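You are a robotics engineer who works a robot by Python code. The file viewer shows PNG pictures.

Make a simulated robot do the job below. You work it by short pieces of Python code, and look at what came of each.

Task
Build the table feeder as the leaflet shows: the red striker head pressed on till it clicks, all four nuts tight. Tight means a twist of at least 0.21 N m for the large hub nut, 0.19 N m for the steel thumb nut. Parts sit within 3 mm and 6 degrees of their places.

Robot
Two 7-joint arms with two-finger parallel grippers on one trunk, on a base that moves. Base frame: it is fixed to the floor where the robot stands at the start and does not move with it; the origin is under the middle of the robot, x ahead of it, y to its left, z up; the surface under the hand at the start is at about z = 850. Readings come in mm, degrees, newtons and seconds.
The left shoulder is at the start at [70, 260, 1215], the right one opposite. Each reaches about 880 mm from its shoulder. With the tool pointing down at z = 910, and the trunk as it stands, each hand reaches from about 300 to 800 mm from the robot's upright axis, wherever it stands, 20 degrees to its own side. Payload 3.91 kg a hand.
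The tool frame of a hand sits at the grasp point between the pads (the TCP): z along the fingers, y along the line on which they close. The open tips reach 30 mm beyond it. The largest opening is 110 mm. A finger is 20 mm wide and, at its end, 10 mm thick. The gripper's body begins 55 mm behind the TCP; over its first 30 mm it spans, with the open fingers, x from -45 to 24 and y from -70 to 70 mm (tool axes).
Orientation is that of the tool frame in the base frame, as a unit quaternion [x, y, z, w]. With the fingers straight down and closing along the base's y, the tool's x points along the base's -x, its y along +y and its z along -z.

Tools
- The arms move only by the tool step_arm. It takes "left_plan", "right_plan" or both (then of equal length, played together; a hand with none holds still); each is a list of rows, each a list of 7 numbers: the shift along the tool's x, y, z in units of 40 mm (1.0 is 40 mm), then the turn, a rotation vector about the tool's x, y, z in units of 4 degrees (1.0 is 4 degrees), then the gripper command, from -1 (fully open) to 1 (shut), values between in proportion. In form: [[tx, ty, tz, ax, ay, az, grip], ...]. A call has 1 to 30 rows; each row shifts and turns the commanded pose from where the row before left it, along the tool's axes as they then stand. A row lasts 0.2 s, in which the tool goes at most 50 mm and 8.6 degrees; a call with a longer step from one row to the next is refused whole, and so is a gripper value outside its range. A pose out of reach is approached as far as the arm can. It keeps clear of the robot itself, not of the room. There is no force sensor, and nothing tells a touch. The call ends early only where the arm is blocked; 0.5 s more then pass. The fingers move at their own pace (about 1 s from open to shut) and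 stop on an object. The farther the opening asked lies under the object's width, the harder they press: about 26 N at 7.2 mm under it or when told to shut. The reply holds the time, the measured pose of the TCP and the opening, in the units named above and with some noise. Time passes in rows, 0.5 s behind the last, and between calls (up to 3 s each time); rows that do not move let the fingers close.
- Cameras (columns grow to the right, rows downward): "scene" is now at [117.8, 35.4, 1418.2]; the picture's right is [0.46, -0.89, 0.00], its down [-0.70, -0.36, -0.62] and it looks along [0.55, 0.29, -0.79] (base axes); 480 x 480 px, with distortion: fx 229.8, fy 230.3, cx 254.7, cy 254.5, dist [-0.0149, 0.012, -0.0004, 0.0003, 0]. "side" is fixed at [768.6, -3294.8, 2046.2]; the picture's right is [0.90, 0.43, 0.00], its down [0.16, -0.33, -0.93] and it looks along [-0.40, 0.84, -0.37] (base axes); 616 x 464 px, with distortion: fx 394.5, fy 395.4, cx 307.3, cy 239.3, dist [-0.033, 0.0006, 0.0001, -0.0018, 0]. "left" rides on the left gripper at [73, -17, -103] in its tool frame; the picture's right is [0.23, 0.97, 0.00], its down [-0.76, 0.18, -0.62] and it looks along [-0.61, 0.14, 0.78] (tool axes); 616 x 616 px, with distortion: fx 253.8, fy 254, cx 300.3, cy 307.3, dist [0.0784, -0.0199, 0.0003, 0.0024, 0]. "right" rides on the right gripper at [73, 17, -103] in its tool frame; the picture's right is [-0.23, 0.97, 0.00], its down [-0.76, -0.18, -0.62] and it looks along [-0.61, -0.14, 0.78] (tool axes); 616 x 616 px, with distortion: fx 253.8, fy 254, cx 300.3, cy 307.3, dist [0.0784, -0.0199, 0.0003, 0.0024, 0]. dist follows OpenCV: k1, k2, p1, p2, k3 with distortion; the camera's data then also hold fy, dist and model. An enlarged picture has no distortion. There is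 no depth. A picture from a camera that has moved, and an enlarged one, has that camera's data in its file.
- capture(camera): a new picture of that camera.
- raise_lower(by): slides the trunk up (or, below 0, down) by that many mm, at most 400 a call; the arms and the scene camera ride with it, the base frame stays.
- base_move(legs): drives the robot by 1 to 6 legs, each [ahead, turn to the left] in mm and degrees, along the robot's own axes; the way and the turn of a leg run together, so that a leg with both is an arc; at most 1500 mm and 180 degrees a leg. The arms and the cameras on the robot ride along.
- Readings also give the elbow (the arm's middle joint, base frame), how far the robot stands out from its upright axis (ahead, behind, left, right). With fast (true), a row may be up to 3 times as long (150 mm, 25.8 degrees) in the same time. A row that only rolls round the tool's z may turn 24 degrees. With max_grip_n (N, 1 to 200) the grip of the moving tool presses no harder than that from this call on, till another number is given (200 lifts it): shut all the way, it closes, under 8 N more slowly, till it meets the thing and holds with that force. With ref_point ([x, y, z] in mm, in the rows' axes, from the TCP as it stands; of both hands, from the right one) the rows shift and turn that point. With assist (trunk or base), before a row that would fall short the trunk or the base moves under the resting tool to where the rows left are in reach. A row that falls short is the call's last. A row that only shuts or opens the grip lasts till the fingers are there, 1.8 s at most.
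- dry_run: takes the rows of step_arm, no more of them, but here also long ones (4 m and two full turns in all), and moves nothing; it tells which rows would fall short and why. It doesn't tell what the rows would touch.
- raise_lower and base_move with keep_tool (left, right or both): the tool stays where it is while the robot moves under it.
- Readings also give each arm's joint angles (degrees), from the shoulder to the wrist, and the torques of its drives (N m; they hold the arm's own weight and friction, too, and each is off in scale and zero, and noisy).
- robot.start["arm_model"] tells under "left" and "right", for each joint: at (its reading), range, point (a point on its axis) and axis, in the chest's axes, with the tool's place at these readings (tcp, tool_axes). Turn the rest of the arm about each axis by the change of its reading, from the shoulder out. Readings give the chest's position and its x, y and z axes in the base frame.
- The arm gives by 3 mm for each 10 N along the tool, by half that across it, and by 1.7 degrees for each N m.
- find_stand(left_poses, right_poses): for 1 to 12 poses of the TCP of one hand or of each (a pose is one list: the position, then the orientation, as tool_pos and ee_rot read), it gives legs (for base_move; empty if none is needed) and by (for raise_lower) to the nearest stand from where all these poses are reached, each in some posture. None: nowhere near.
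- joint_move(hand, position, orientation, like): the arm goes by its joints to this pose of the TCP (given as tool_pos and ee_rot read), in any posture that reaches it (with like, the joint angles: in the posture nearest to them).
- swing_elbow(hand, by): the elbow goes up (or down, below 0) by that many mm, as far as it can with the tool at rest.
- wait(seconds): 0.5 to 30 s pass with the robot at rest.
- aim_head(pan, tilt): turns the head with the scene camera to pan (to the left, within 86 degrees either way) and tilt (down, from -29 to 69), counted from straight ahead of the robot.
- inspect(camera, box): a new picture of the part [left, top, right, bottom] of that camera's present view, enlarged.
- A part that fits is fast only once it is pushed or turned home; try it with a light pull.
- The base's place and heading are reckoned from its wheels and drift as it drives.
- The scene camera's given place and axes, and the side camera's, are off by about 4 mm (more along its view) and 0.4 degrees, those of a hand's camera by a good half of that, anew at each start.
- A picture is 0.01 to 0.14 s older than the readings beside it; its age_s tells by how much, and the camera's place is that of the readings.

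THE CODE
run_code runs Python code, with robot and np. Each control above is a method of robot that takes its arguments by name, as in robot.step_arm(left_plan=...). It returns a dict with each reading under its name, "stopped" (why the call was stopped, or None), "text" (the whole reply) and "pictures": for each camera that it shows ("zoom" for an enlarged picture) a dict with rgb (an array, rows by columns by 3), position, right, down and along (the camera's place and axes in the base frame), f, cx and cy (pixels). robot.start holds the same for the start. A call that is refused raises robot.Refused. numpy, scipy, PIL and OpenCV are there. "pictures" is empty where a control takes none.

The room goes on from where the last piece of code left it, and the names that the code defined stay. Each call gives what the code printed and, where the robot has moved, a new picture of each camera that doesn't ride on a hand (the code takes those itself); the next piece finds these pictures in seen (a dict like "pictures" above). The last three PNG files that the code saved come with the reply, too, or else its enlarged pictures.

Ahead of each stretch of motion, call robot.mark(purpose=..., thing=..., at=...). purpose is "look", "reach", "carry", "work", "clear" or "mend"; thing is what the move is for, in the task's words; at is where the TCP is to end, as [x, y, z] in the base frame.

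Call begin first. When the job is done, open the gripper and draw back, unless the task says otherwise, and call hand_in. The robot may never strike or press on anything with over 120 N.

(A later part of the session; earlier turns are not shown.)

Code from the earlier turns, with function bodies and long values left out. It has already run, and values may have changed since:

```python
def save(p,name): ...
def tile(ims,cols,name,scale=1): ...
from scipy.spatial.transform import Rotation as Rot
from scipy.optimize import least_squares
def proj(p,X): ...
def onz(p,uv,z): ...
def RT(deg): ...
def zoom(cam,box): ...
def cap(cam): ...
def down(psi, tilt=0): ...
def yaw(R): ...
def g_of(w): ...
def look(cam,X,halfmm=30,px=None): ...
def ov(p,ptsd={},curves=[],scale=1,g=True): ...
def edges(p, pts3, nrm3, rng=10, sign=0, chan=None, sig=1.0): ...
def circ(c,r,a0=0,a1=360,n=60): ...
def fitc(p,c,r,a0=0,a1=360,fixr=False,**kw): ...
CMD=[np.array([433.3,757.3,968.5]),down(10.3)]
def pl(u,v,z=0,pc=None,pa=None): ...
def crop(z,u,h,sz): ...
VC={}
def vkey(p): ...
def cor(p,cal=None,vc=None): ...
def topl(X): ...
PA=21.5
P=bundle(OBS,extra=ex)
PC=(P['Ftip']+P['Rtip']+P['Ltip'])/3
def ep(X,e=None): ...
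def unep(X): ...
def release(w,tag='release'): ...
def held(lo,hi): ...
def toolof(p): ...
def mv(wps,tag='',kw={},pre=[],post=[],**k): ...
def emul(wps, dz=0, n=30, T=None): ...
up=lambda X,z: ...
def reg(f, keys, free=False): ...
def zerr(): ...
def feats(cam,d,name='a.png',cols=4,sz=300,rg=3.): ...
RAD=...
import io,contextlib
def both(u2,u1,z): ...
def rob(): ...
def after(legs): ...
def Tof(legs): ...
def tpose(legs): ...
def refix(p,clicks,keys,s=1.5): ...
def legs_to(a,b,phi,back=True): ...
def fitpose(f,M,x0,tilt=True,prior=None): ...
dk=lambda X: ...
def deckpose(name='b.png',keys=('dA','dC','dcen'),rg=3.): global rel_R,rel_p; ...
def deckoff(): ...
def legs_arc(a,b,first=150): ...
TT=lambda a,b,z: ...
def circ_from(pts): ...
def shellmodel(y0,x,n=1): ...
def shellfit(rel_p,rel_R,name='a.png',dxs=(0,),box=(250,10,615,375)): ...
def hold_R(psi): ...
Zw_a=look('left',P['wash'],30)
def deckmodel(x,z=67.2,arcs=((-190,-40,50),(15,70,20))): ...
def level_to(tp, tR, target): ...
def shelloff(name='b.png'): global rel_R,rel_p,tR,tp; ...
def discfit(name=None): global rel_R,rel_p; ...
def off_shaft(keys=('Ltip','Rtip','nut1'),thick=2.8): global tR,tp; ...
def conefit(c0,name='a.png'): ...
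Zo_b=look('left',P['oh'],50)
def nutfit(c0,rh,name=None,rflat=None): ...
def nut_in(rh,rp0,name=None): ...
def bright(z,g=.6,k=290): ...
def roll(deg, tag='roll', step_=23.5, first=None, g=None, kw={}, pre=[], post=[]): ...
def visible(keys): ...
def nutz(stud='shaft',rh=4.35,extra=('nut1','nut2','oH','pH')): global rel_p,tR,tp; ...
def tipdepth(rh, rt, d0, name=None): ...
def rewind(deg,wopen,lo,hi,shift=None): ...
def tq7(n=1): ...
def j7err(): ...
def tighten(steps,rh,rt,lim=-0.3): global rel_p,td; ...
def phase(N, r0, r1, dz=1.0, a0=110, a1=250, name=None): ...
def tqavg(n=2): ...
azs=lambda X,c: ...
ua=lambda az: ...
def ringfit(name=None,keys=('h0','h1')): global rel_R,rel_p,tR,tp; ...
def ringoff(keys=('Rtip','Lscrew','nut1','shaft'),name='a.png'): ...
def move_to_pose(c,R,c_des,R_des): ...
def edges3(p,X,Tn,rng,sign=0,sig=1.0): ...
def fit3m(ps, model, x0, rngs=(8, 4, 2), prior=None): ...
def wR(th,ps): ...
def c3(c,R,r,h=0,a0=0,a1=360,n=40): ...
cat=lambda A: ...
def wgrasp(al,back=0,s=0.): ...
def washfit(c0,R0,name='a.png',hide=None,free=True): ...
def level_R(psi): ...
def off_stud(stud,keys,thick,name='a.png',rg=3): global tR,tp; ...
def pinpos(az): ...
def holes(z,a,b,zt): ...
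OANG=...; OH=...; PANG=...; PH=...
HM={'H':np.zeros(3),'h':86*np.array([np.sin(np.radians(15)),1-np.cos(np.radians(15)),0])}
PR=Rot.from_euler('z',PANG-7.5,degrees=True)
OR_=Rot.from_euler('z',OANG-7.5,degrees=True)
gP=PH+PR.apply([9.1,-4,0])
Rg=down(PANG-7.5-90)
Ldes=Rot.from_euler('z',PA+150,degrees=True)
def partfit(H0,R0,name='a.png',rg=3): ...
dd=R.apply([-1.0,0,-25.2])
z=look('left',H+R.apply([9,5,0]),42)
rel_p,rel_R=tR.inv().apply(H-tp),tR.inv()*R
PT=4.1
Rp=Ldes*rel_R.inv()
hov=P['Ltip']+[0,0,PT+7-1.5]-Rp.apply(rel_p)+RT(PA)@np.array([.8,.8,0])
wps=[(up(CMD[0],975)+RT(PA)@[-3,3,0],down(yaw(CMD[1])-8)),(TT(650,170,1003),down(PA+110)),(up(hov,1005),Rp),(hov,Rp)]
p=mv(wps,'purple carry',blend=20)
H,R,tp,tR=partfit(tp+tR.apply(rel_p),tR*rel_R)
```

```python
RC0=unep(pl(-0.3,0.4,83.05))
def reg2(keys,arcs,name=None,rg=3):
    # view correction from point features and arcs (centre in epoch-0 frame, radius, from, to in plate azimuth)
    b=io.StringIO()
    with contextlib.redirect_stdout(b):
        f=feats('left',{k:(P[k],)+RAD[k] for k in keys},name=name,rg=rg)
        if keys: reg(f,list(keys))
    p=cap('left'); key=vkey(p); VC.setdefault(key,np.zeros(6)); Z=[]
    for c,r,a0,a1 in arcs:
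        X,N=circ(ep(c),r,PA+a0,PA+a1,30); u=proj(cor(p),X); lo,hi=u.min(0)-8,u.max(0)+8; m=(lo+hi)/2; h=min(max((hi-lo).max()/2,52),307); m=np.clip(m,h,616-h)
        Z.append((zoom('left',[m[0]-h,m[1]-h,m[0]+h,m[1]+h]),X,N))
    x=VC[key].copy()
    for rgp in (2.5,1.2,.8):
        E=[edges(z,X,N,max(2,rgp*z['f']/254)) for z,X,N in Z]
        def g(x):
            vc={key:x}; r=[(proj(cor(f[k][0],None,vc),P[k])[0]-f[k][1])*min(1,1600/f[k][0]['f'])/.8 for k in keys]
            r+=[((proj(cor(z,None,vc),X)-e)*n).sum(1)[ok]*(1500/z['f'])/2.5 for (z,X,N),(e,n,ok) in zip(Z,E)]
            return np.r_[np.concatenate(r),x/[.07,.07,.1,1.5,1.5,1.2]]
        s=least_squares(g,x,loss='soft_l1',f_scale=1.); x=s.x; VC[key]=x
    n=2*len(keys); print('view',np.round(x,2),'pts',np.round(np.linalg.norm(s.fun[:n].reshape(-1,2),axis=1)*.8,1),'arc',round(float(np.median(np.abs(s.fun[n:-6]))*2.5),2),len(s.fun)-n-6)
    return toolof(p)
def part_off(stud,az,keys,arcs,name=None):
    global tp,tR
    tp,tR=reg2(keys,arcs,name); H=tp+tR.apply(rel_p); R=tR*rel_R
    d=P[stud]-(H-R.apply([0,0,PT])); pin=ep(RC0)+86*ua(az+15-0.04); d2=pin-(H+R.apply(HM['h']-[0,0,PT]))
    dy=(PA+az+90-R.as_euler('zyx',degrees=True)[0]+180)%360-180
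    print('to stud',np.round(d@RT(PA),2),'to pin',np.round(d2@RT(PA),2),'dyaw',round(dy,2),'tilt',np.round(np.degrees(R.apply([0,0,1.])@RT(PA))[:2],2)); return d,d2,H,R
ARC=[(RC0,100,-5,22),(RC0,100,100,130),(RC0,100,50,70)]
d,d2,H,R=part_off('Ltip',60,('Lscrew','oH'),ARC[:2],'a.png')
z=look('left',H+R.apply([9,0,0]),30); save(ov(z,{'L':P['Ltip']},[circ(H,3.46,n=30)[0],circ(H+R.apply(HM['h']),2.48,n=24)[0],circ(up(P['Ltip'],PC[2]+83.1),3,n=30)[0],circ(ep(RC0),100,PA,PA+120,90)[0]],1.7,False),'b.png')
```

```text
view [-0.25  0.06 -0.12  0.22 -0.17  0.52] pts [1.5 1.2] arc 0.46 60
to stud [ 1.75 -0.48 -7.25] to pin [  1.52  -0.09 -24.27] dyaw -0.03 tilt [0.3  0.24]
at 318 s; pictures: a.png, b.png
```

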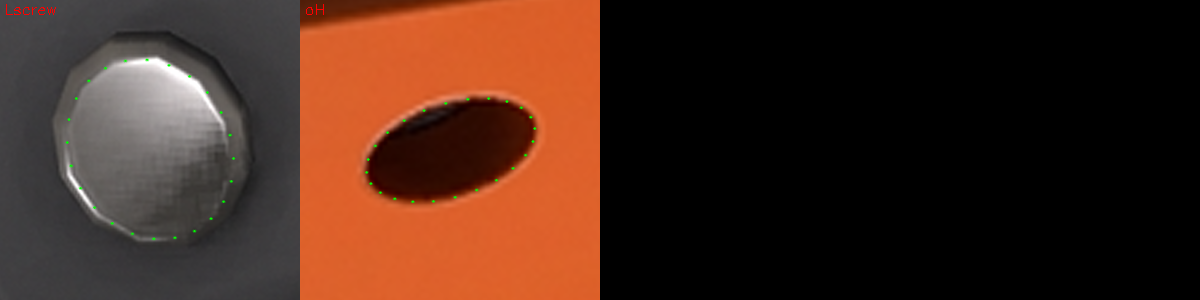

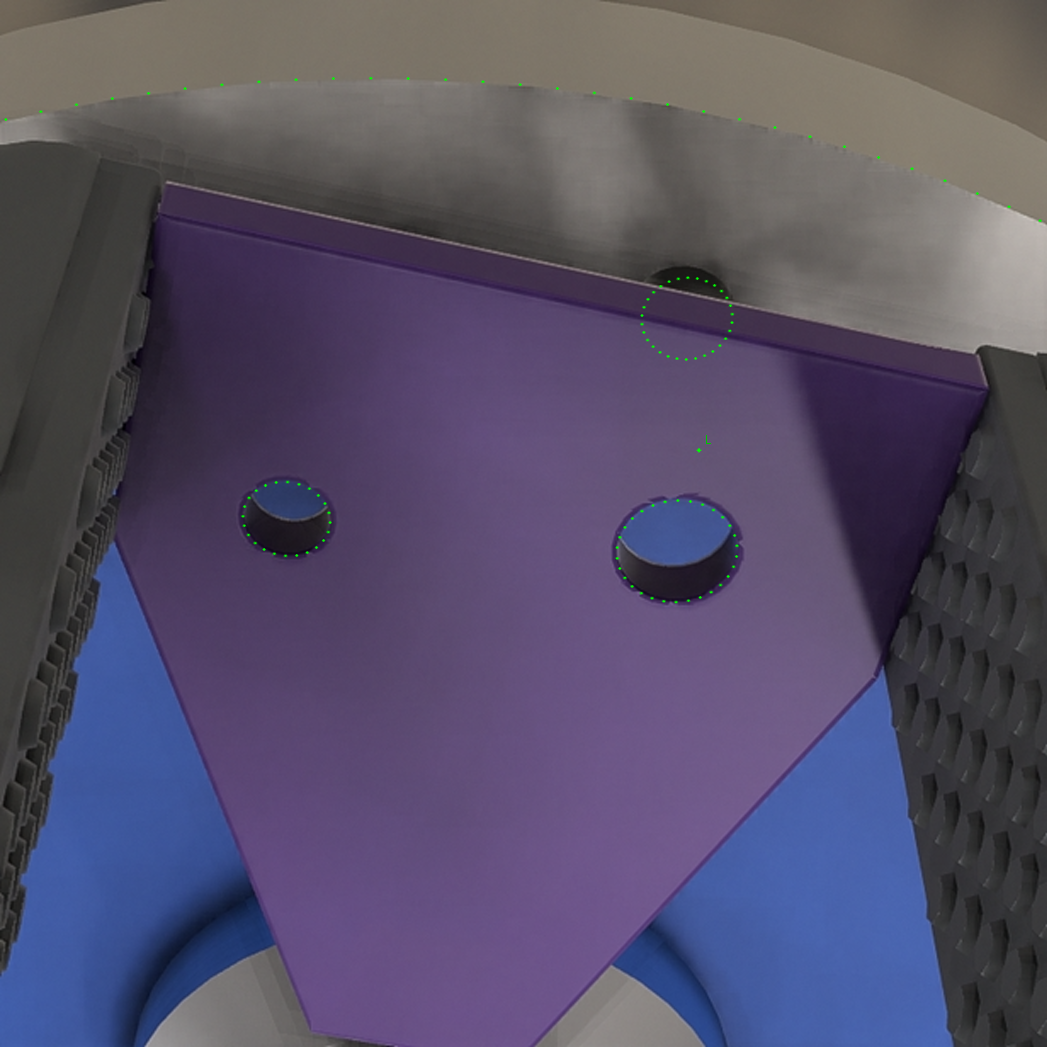

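```python
p=mv([(CMD[0]+d*[.85,.85,1]+[0,0,1.6],)],'purple hover',v=4)
d,d2,H,R=part_off('Ltip',60,('Lscrew','oH'),ARC[:2])
if np.linalg.norm(d[:2])<1.0:
    p=mv([(CMD[0]+d*[.6,.6,1]+[0,0,-4.5],)],'purple start',v=3); d,d2,H,R=part_off('Ltip',60,('Lscrew','oH'),ARC[:2]); print(zerr())
z=look('left',H+R.apply([9,0,0]),30); save(ov(z,{'L':P['Ltip']},[circ(H,3.46,n=30)[0],circ(H+R.apply(HM['h']),2.48,n=24)[0]],1.7,False),'b.png')
```

```text
purple hover t 318.7 cmd [385.2 536.9 979.9] 81.8 | read-cmd [-0.3 -0.6  1. ] [-0.09  0.01  0.32] | cam-cmd [-1.5 -1.2  1.4] [-0.16  0.11  0.18] | w 45.1 
    q [20.4, 132.0, -100.8, 111.3, -12.9, 18.1, 5.3] tq [-3.6, 19.02, 1.54, -1.61, -0.06, 0.04, -0.15] chest z 1236.0
view [-0.14  0.1  -0.06  0.39  0.27 -0.13] pts [1.8 1.2] arc 0.42 60
to stud [-0.73  0.15 -1.11] to pin [ -0.95   0.58 -18.14] dyaw -0.12 tilt [0.3  0.21]
purple start t 319.8 cmd [384.8 536.9 974.3] 81.8 | read-cmd [-1.2  0.2  0.6] [-0.16  0.1   0.32] | cam-cmd [-1.2 -0.9  2.1] [-0.12  0.1   0.07] | w 45.1 
    q [20.8, 131.4, -101.4, 111.1, -12.6, 17.6, 5.2] tq [-4.1, 17.97, 1.42, -2.38, -0.12, -0.02, -0.04] chest z 1236.0
view [-0.17  0.09  0.01 -0.7  -0.03  0.06] pts [2.8 0.7] arc 0.44 60
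to stud [ 0.41 -0.27  3.56] to pin [  0.18   0.14 -13.46] dyaw -0.08 tilt [0.28 0.19]
1.3813661383535418
at 320 s; pictures: scene, side, b.png
```

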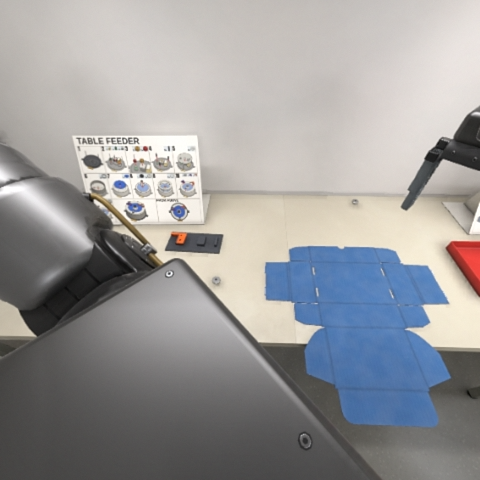

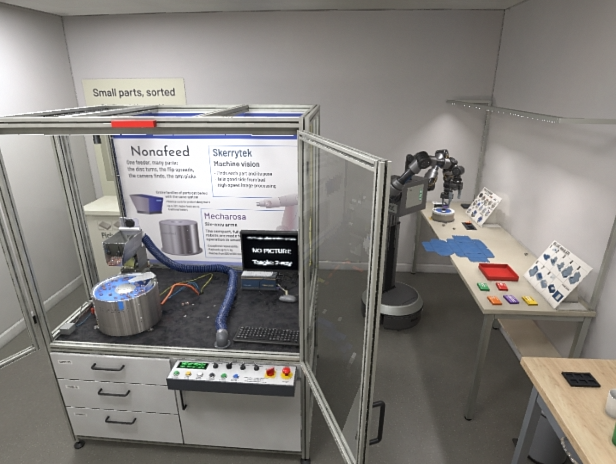

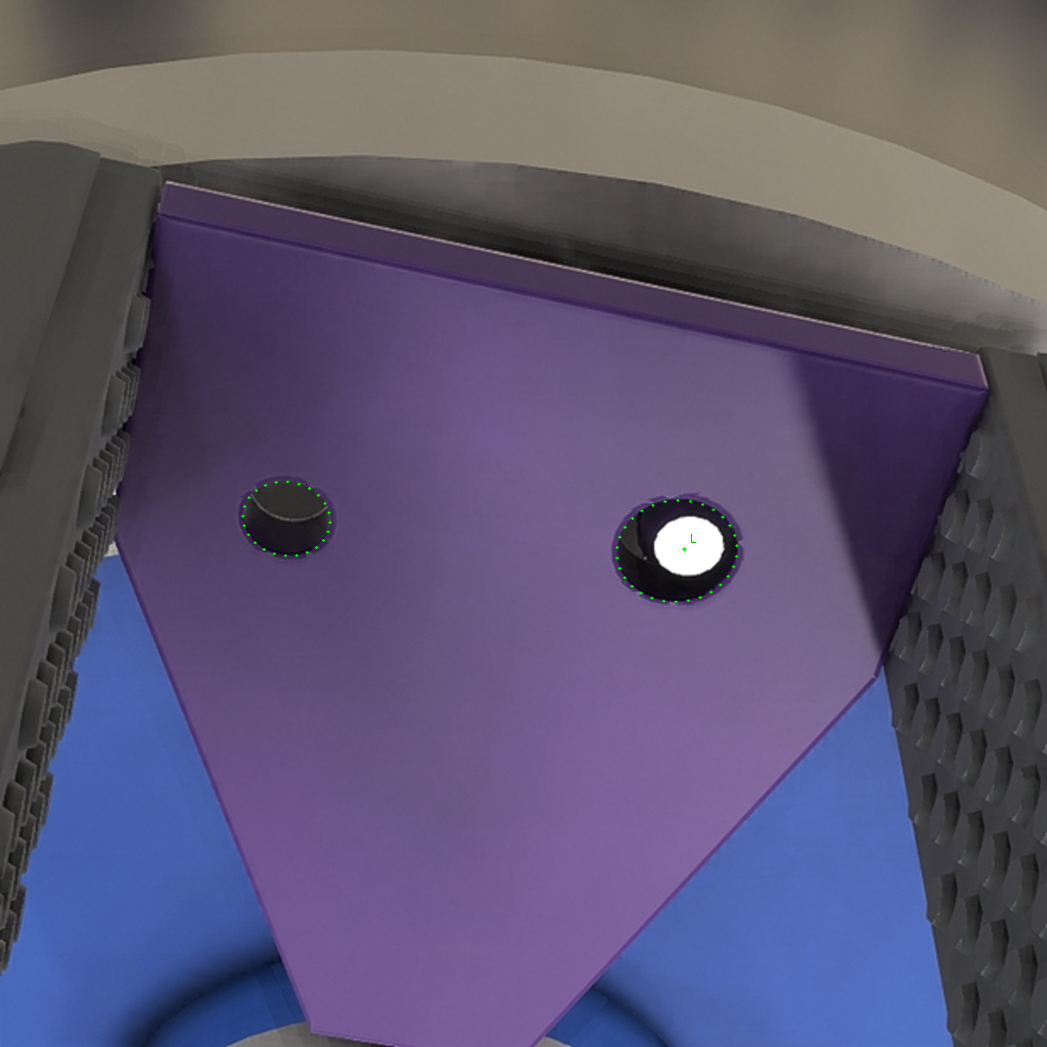

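```python
p=mv([(CMD[0]+RT(PA)@np.array([.35,-.1,-13.0]),)],'purple down',v=4.5)
d,d2,H,R=part_off('Ltip',60,('Lscrew','Ltip'),ARC[:2]); print(zerr(),topl(H))
z=look('left',H+R.apply([9,0,0]),30); save(ov(z,{'L':P['Ltip']},[circ(H,3.46,n=30)[0],circ(H+R.apply(HM['h']),2.48,n=24)[0]],1.7,False),'b.png')
```

```text
purple down t 321.0 cmd [385.2 536.9 961.3] 81.8 | read-cmd [-2.   0.3  3.9] [ 0.07 -0.    0.32] | cam-cmd [-1.5 -0.4  3.7] [0.06 0.1  0.23] | w 45.1 
    q [21.3, 129.8, -102.2, 110.6, -12.3, 16.4, 5.3] tq [-3.13, 14.47, 1.23, -1.56, -0.04, 0.03, 0.01] chest z 1235.5
view [-0.07 -0.06  0.02 -0.55 -0.51  0.61] pts [3.9 0.5] arc 0.43 60
to stud [ 0.02 -0.26 14.44] to pin [-0.18  0.21 -2.52] dyaw -0.24 tilt [ 0.03 -0.01]
3.814386694376253 [42.981 74.741 89.655]
at 321 s; pictures: scene, side, b.png
```

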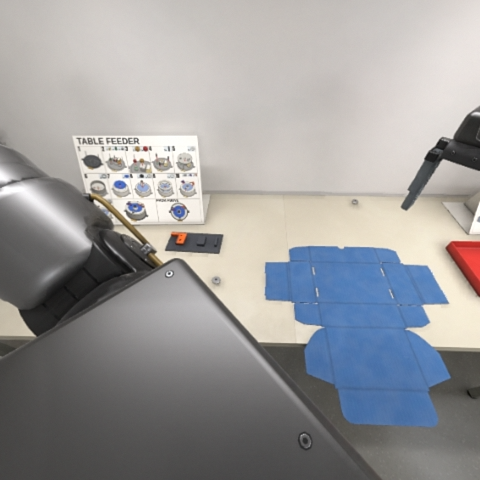

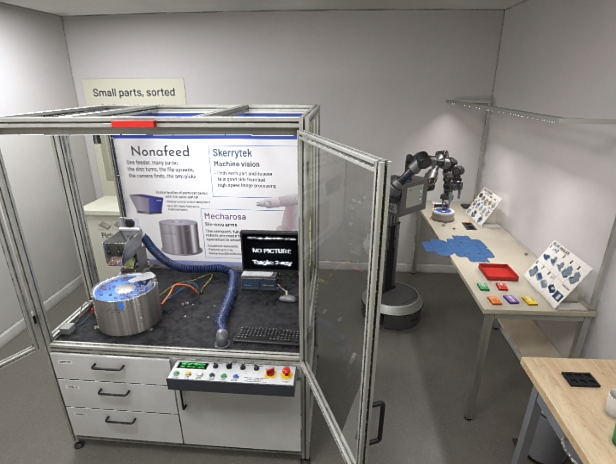

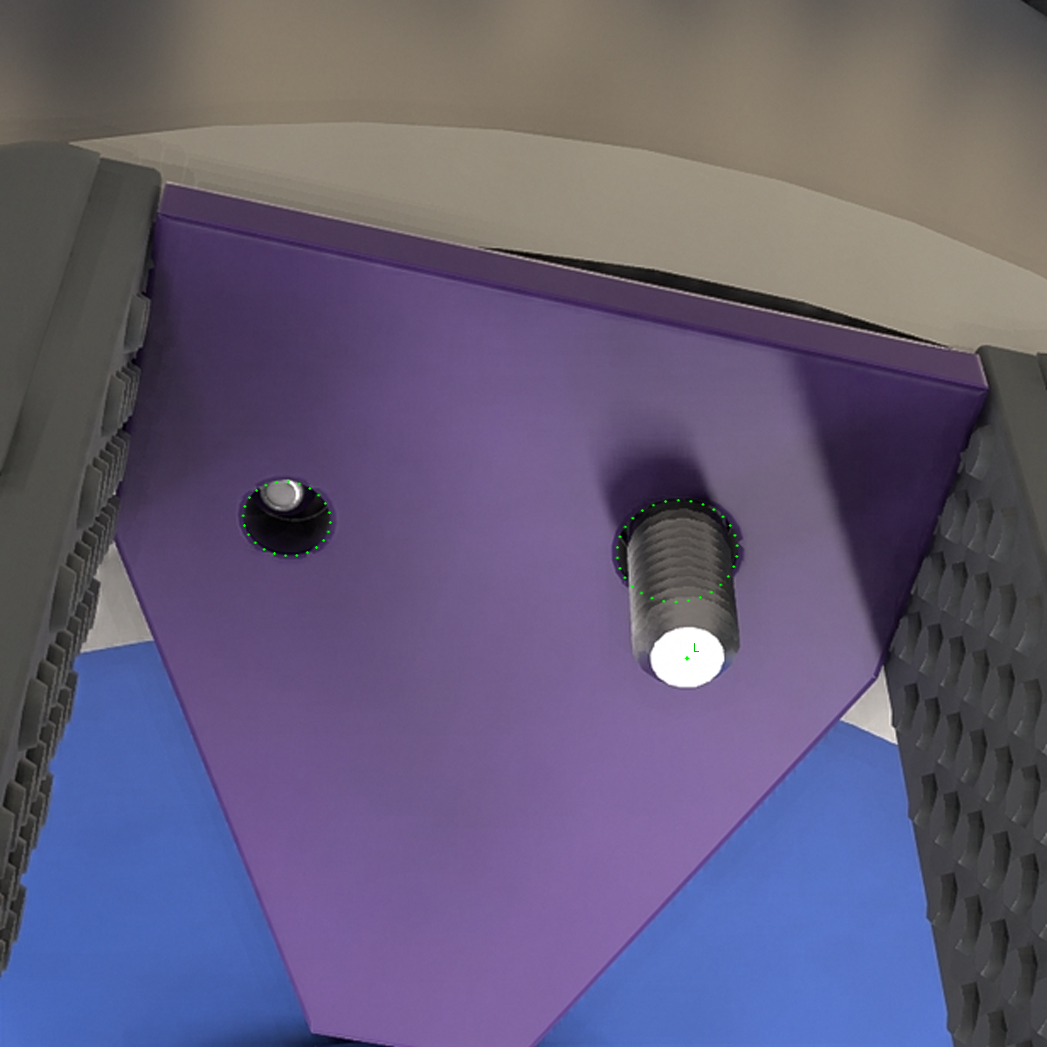

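```python
hh=H+R.apply(HM['h'])
z1=bright(look('left',hh,6),.5,280); z2=bright(look('left',H,6),.5,280)
pin=ep(RC0)+86*ua(75-0.04)
a=ov(crop(z1,proj(cor(z1),hh)[0],75,600),{},[circ(hh,2.48,n=24)[0],circ(hh-[0,0,PT],2.48,n=24)[0],circ(pin+[0,0,3.7],.85,n=12)[0]],1,False)
b=ov(crop(z2,proj(cor(z2),H+[0,0,4])[0],120,600),{},[circ(H,3.46,n=24)[0],circ(up(P['Ltip'],H[2]),3,n=24)[0]],1,False)
tile([a,b],2,'a.png')
z=look('side',P['Ltip'],50); save(ov(z,{},[],1.6,False),'b.png')
save(ov(bright(Zw_a),{},[],1,False),'c.png')
c_,r_,e=fitc(z1,pin+[0,0,3.7],.85,rngs=(6,3)); print(R.inv().apply(c_-hh),r_,e)
```

```text
[ 0.321  0.241 -2.919] 1.0428271422456987 (0.51, 54)
at 321 s; pictures: a.png, b.png, c.png
```

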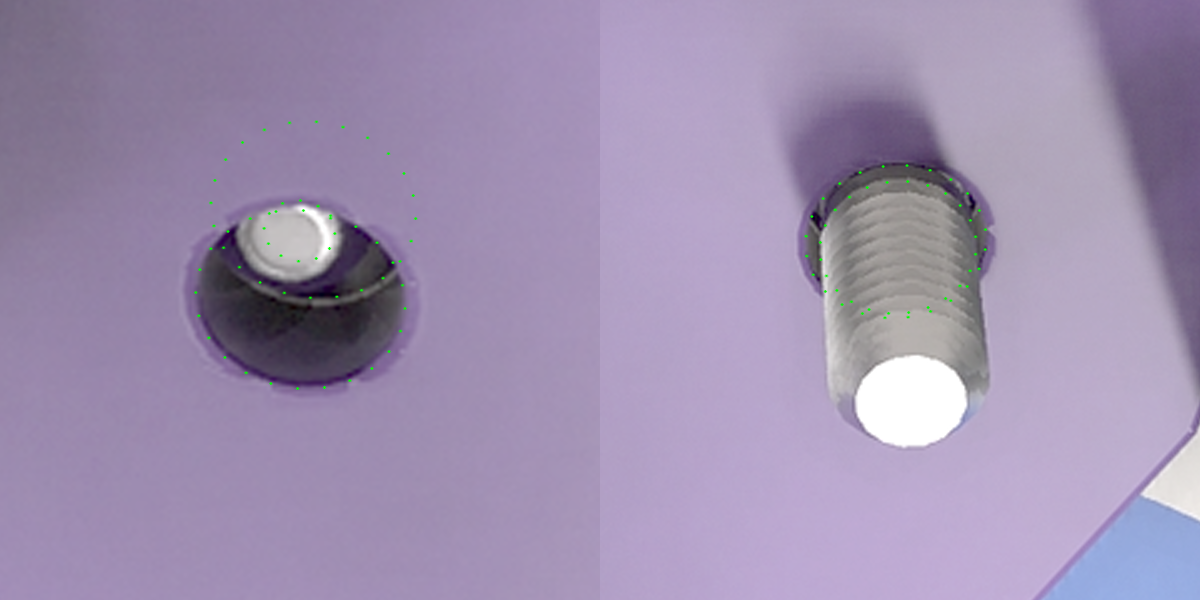

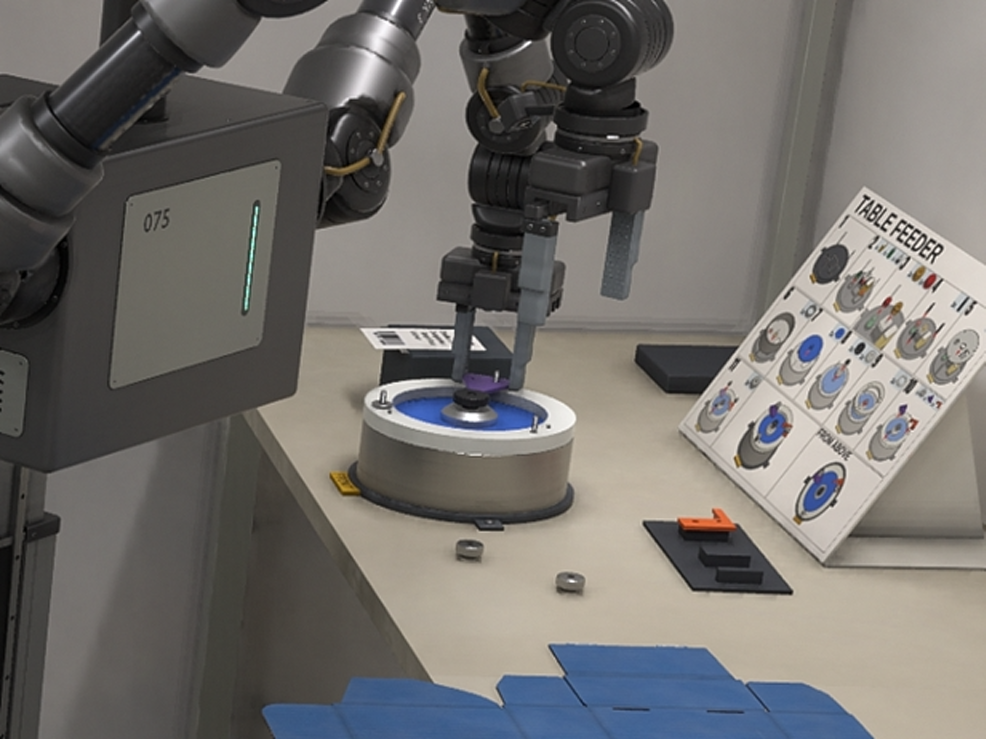

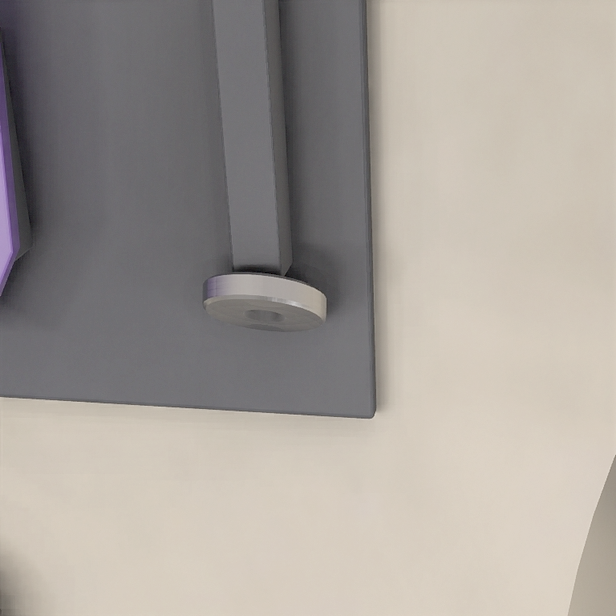

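```python
robot.mark(purpose='work',thing='purple part',at=[float(x) for x in CMD[0]])
p=mv([(CMD[0]+R.apply([1.0,0.9,-0.3]),)],'purple nudge',v=1)
d,d2,H,R=part_off('Ltip',60,('Lscrew','Ltip'),ARC[:2]); print(zerr(),topl(H))
hh=H+R.apply(HM['h']); z1=bright(look('left',hh,6),.5,280); z2=bright(look('left',H,6),.5,280)
a=ov(crop(z1,proj(cor(z1),hh)[0],75,600),{},[circ(hh,2.48,n=24)[0],circ(hh-[0,0,PT],2.48,n=24)[0],circ(pin+[0,0,3.7],.85,n=12)[0]],1,False)
b=ov(crop(z2,proj(cor(z2),H+[0,0,4])[0],120,600),{},[circ(H,3.46,n=24)[0],circ(up(P['Ltip'],H[2]),3,n=24)[0]],1,False)
tile([a,b],2,'a.png')
```

```text
purple nudge t 321.7 cmd [384.  536.2 961. ] 81.8 | read-cmd [-0.9  0.8  4.2] [0.16 0.07 0.32] | cam-cmd [-0.9  0.1  5.2] [0.15 0.09 0.21] | w 45.1 
    q [21.4, 129.9, -102.2, 110.8, -12.3, 16.1, 5.3] tq [-3.37, 15.29, -0.08, 0.28, -0.39, 0.54, -0.05] chest z 1235.4
view [-0.05 -0.09  0.07 -0.15 -0.33 -0.42] pts [3.7 0.9] arc 0.51 60
to stud [ 0.1  -0.29 14.29] to pin [-0.1   0.19 -2.66] dyaw -0.28 tilt [-0.03 -0.1 ]
4.706625541543872 [42.895 74.766 89.808]
at 322 s; pictures: scene, side, a.png
```

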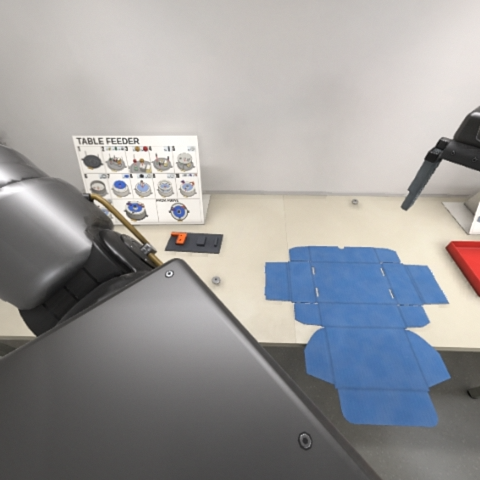

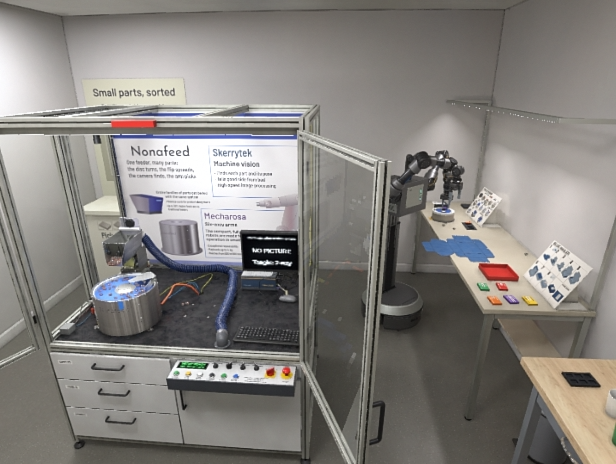

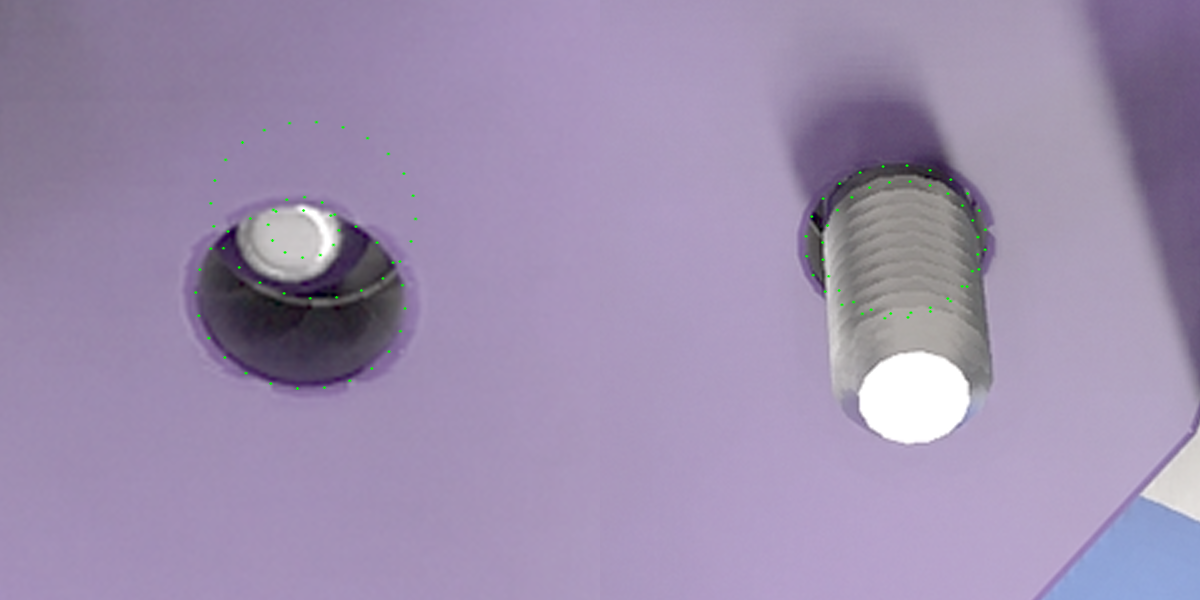

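```python
def holes_view(H,R,stud,az,name='a.png'):
    hh=H+R.apply(HM['h']); z1=bright(look('left',hh,6),.5,280); z2=bright(look('left',H,6),.5,280); pin=ep(RC0)+86*ua(az+15-.04)
    a=ov(crop(z1,proj(cor(z1),hh)[0],75,600),{},[circ(hh,2.48,n=24)[0],circ(hh-[0,0,PT],2.48,n=24)[0],circ(pin+[0,0,3.7],.85,n=12)[0]],1,False)
    b=ov(crop(z2,proj(cor(z2),H+[0,0,4])[0],120,600),{},[circ(H,3.46,n=24)[0],circ(up(P[stud],H[2]),3,n=24)[0]],1,False)
    tile([a,b],2,name)
p=mv([(CMD[0]+R.apply([-2.8,-0.5,0]),)],'purple draw',v=1.2)
d,d2,H,R=part_off('Ltip',60,('Lscrew','Ltip'),ARC[:2]); print(zerr(),topl(H)); holes_view(H,R,'Ltip',60)
```

```text
purple draw t 322.7 cmd [386.9 536.3 961. ] 81.8 | read-cmd [-3.7  0.8  4.2] [ 0.07 -0.    0.32] | cam-cmd [-3.5  0.1  5.2] [0.05 0.15 0.2 ] | w 45.1 
    q [21.3, 129.8, -102.0, 110.7, -12.4, 16.3, 5.4] tq [-2.63, 14.84, 1.6, -2.03, 0.46, 0.05, -0.11] chest z 1235.4
view [-0.04 -0.09  0.05 -0.26 -0.41 -0.44] pts [3.2 1.2] arc 0.68 60
to stud [ 0.07 -0.26 14.29] to pin [-0.14  0.21 -2.68] dyaw -0.25 tilt [ 0.04 -0.03]
4.71976632902431 [42.936 74.738 89.814]
at 323 s; pictures: scene, side, a.png
```

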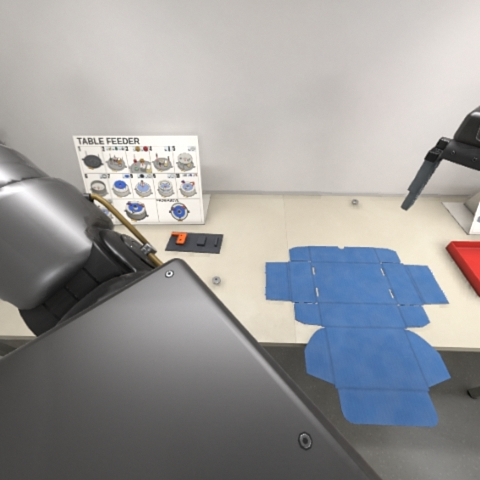

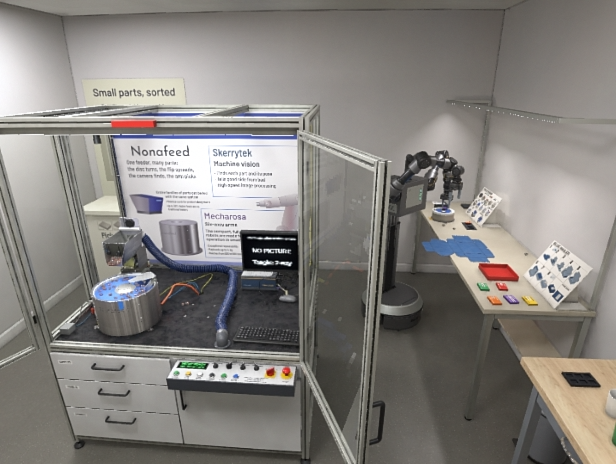

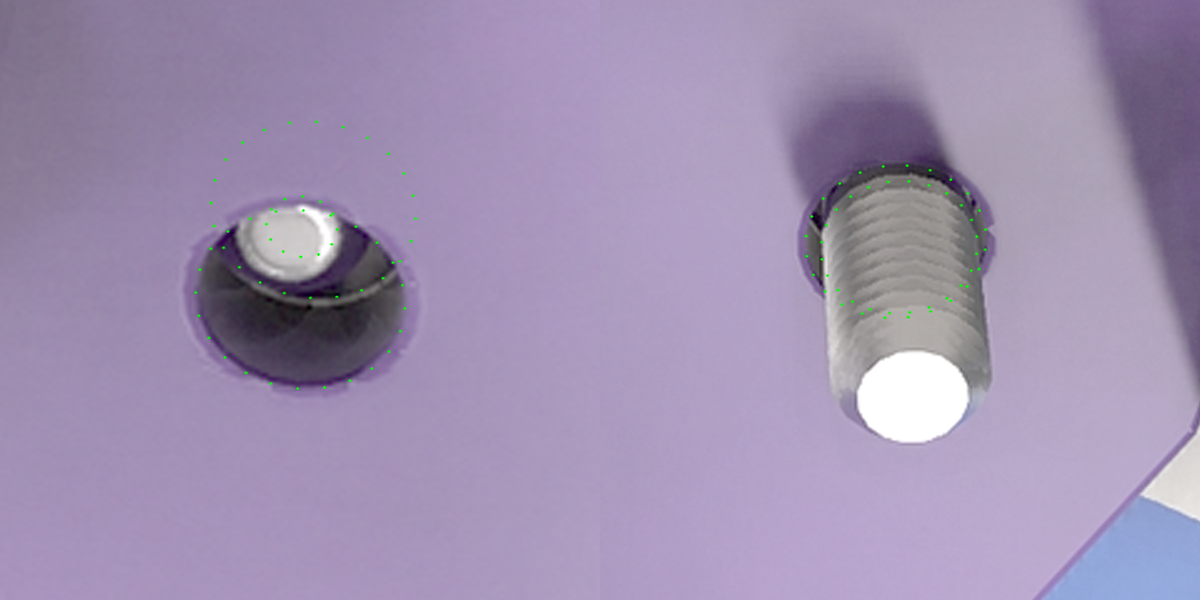

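```python
robot.mark(purpose='mend',thing='purple part',at=[float(x) for x in CMD[0]])
base=CMD[0]-R.apply([-1.8,0.4,-0.3])   # the aim before the two nudges
Q=Rot.from_euler('z',0.4,degrees=True); piv=up(P['Ltip'],base[2])
t1=piv+Q.apply(base-piv)+R.apply([0.9,0.6,0])
p=mv([(up(CMD[0],base[2]+5.0)+R.apply([1.2,0,0]),),(t1+[0,0,5.0],Q*CMD[1])],'purple ease',v=3,blend=.3)
d,d2,H,R=part_off('Ltip',60,('Lscrew','Ltip'),ARC[:2]); print(zerr(),topl(H)); holes_view(H,R,'Ltip',60)
```

```text
purple ease t 324.0 cmd [384.1 536.4 966.3] 82.2 | read-cmd [-0.6 -0.4  1. ] [-0.    0.09 -0.08] | cam-cmd [-1.2 -0.1  1.3] [-0.16  0.11 -0.22] | w 45.1 
    q [21.3, 130.3, -102.1, 111.0, -12.3, 16.5, 5.2] tq [-3.68, 18.94, 1.1, -1.88, -0.24, 0.3, -0.11] chest z 1236.6
view [-0.04 -0.08  0.02 -0.04 -0.77 -0.23] pts [3.7 2.3] arc 0.74 60
to stud [ 0.46  0.08 12.67] to pin [ 0.24  0.53 -4.29] dyaw -0.2 tilt [0.1  0.18]
1.1570367876697674 [42.551 74.415 91.429]
at 324 s; pictures: scene, side, a.png
```

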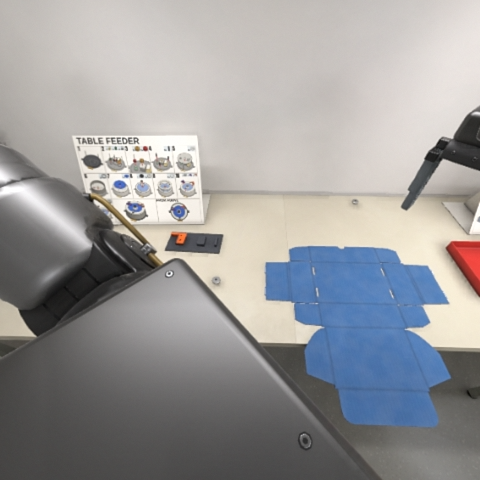

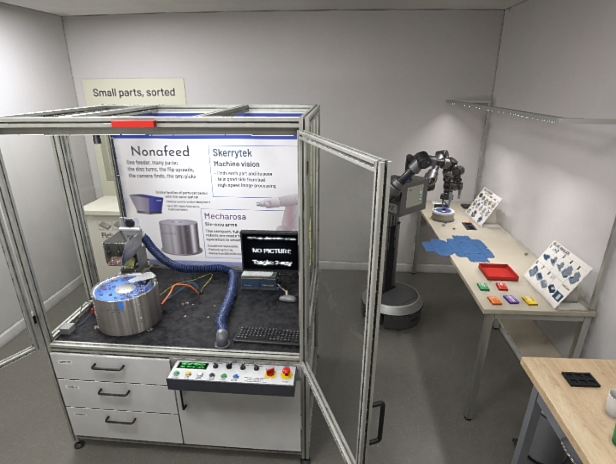

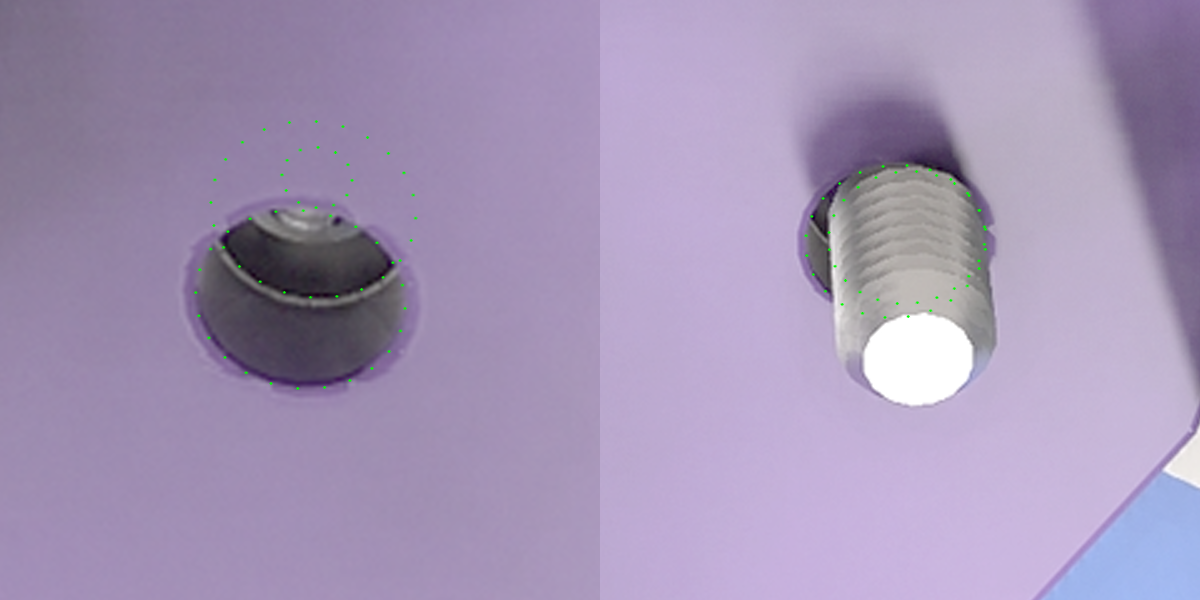

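```python
robot.mark(purpose='carry',thing='purple part',at=[float(x) for x in CMD[0]-[0,0,5]])
p=mv([(CMD[0]+R.apply([0.2,-0.1,-5.2]),)],'purple down',v=2.5)
d,d2,H,R=part_off('Ltip',60,('Lscrew','Ltip'),ARC[:2]); print(zerr(),topl(H)); holes_view(H,R,'Ltip',60)
```

```text
purple down t 325.0 cmd [384.  536.5 961.1] 82.2 | read-cmd [-0.8 -1.2  2.9] [-0.    0.09 -0.08] | cam-cmd [-1.8 -1.1  3.7] [ 0.03  0.02 -0.22] | w 45.1 
    q [21.4, 129.9, -102.4, 110.7, -12.2, 16.3, 5.2] tq [-3.55, 14.86, -0.11, -1.25, -0.5, 0.28, -0.14] chest z 1235.0
view [-0.04 -0.03  0.07  0.36  0.41  1.  ] pts [4.2 1.2] arc 0.69 60
to stud [ 0.61 -0.35 14.29] to pin [ 0.41  0.12 -2.65] dyaw -0.25 tilt [-0.01  0.01]
3.2863364241821955 [42.386 74.832 89.808]
at 325 s; pictures: scene, side, a.png
```

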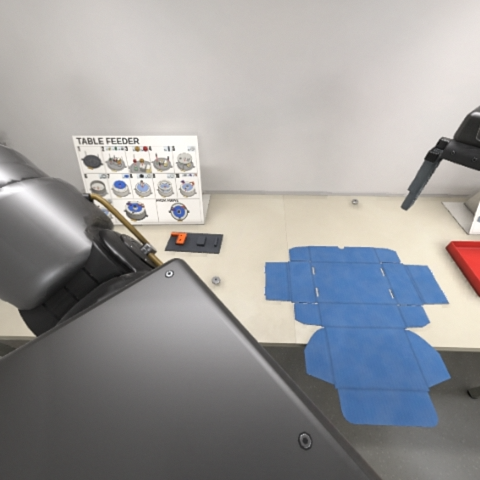

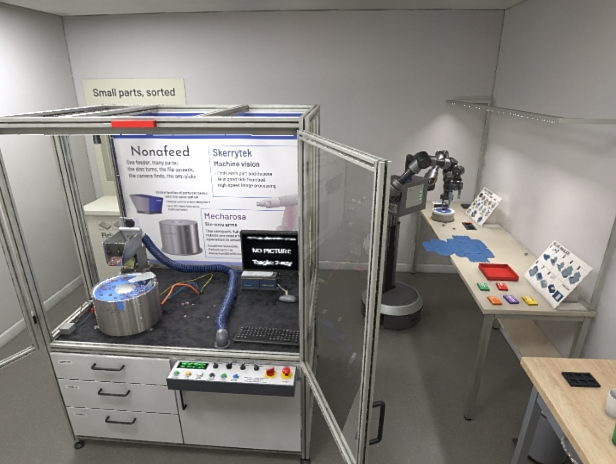

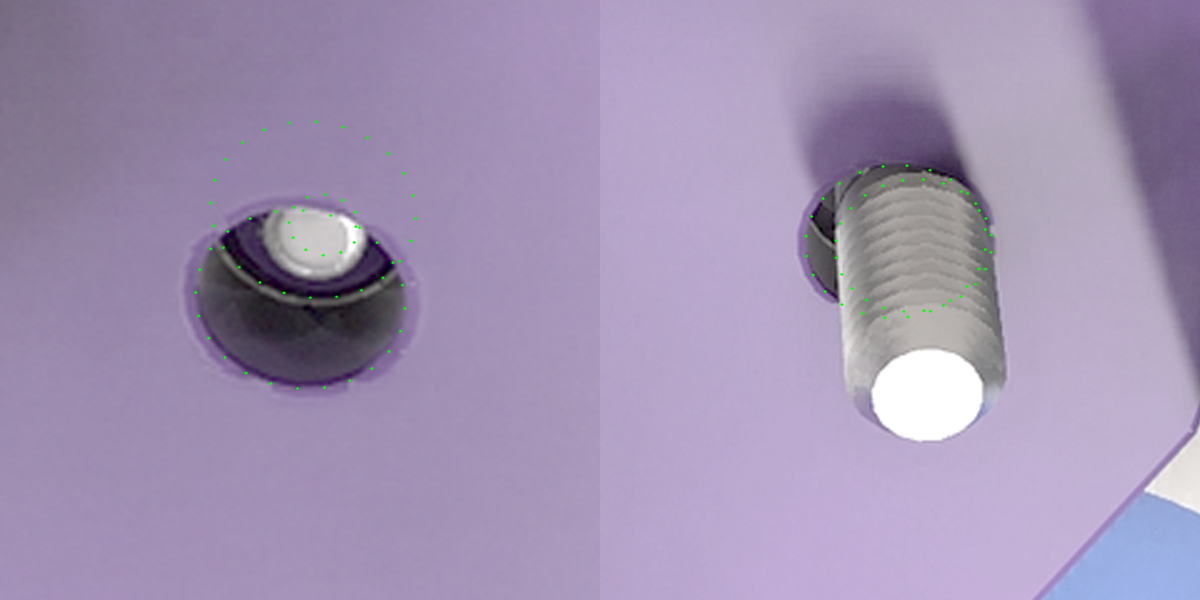

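```python
robot.mark(purpose='clear',thing='purple part',at=[float(x) for x in CMD[0]+[0,0,2]])
p=mv([(CMD[0]+R.apply([-0.3,0,2.2]),)],'ease',v=3)
release(55)
tp,tR=reg2(('Lscrew','Ltip'),ARC[:2])
Hs_=up(P['Ltip'],PC[2]+87.2); H,R,tp,tR=partfit(Hs_,Ldes,name=None,rg=1.2); print(topl(H))
holes_view(Hs_,Ldes,'Ltip',60)
z=look('left',Hs_+Ldes.apply([9,0,0]),34); save(ov(z,{},[],1.6,False),'b.png')
```

```text
ease t 325.5 cmd [384.3 536.5 963.3] 82.2 | read-cmd [-1.  -1.2  0.7] [-0.    0.09 -0.08] | cam-cmd [-2.1 -1.   1.5] [-0.05  0.04 -0.23] | w 45.1 
    q [21.4, 130.0, -102.3, 110.8, -12.3, 16.4, 5.2] tq [-4.88, 17.57, 0.86, -1.13, -0.56, 0.17, -0.13] chest z 1234.8
release t 326.0 cmd [384.3 536.5 963.3] 82.2 | read-cmd [-1.6 -1.5  0.7] [-0.16  0.1  -0.24] | cam-cmd [-2.6 -1.3  1.5] [-0.06  0.04 -0.2 ] | w 54.9 
    q [21.4, 130.0, -102.4, 110.8, -12.3, 16.4, 5.2] tq [-4.45, 17.01, 1.43, -2.38, -0.4, 0.04, -0.02] chest z 1234.8
view [-0.05 -0.06  0.13  0.35  0.28  0.96] pts [3.7 1. ] arc 0.52 60
part [391.09 532.23 942.55] yaw 147.52 radii 3.293 2.39 tool in part [ 9.53 -1.42 23.18] rel yaw -87.07
[43.246 76.288 91.882]
at 326 s; pictures: scene, side, a.png, b.png
```

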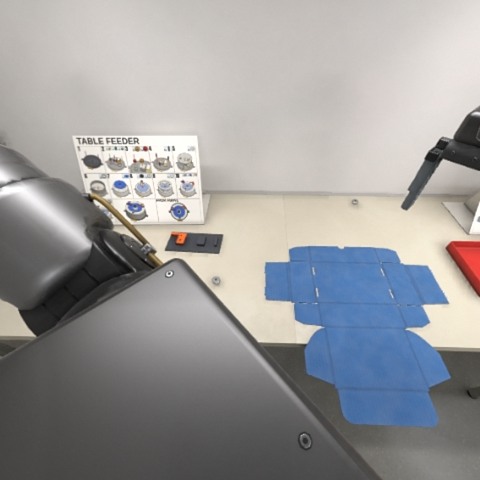

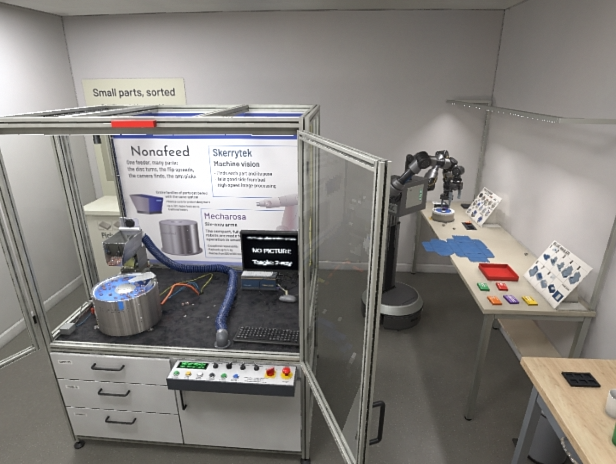

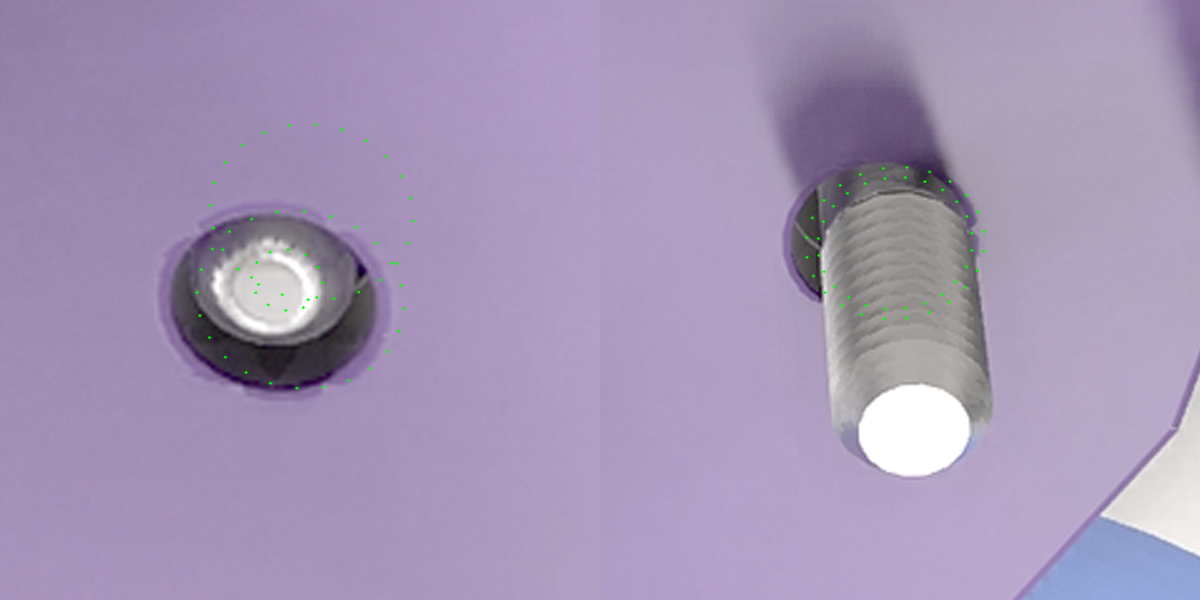

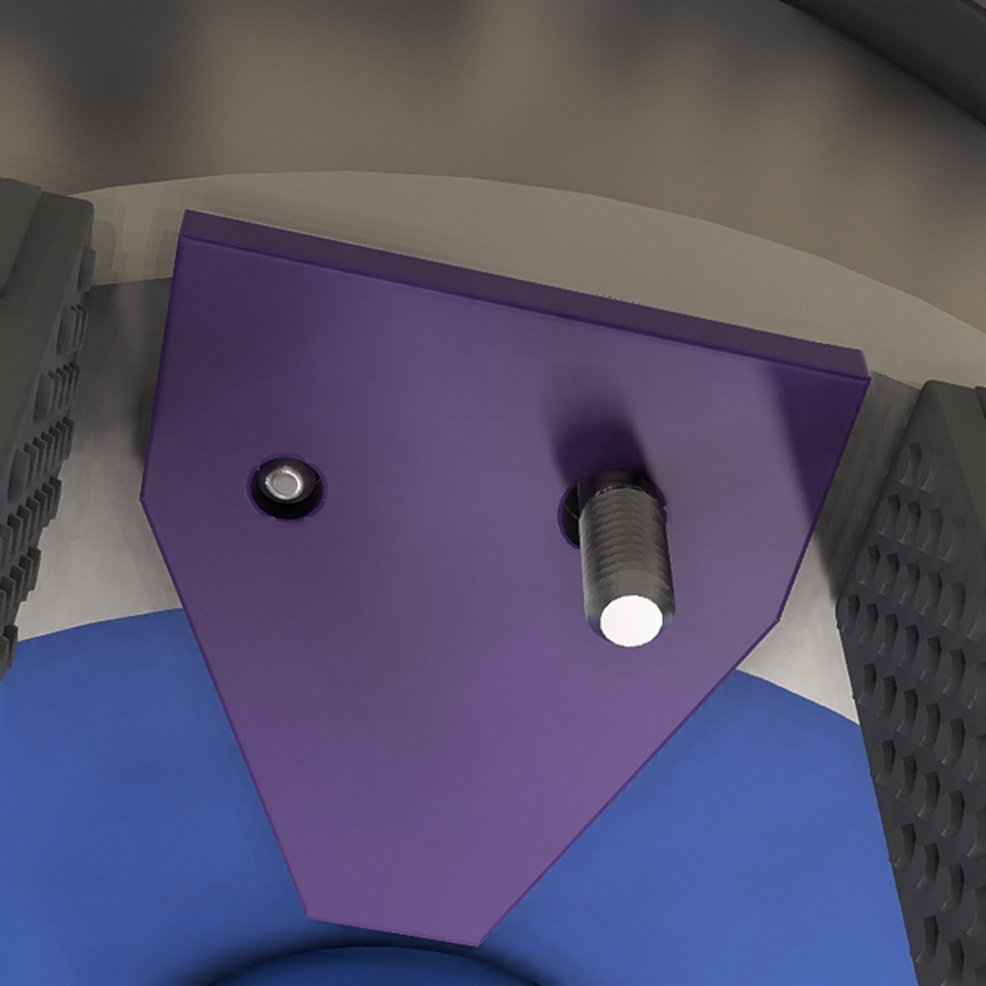

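```python
print('stand corners in part frame',np.round((onz(cor(Zo_b),np.array([(218,126.),(392,232.)]),866.8)-OH)@RT(OANG-7.5),1))
gO=OH+OR_.apply([9.9,-2.2,0]); Rg=down(OANG-7.5+90); print(yaw(Rg)-PA)
wps=[(up(CMD[0],1000),down(PA+62),g_of(57)),(up(gO,990)+RT(PA)@[-25,35,0],down(PA+80),g_of(60)),(up(gO,922),Rg)]
print(emul(wps+[(up(gO,897),),(up(gO,1005),down(PA+95)),(up(P['Rtip'],1010),down(PA+120)),(up(P['Rtip'],960),)]))
robot.mark(purpose='reach',thing='orange part',at=[float(x) for x in up(gO,898)])
p=mv(wps,'orange hover',blend=25)
H,R,tp,tR=partfit(OH,OR_,rg=4); 
z=look('left',H+R.apply([9,10,0]),48); save(ov(z,{},[],1.6,False),'b.png')
```

```text
stand corners in part frame [[-11.1  16.2  -4. ]
 [ 24.9  16.8  -4. ]]
87.30715493307613
ok
orange hover t 328.7 cmd [615.5 376.2 922. ] 109.0 | read-cmd [-0.6  0.9  2.2] [-0.08  0.48 -0.04] | cam-cmd [-2.1  0.2  2. ] [-0.05  0.48 -0.01] | w 59.9 
    q [-13.0, 113.8, -33.7, 106.5, -39.1, 10.8, 60.7] tq [8.19, 20.08, 4.48, -1.16, -0.06, 0.05, -0.07] chest z 1236.0
part [603.97 376.01 869.98] yaw -2.52 radii 3.471 2.474 tool in part [ 9.04 -2.79 54.04] rel yaw 89.82
at 329 s; pictures: scene, side, a.png, b.png
```

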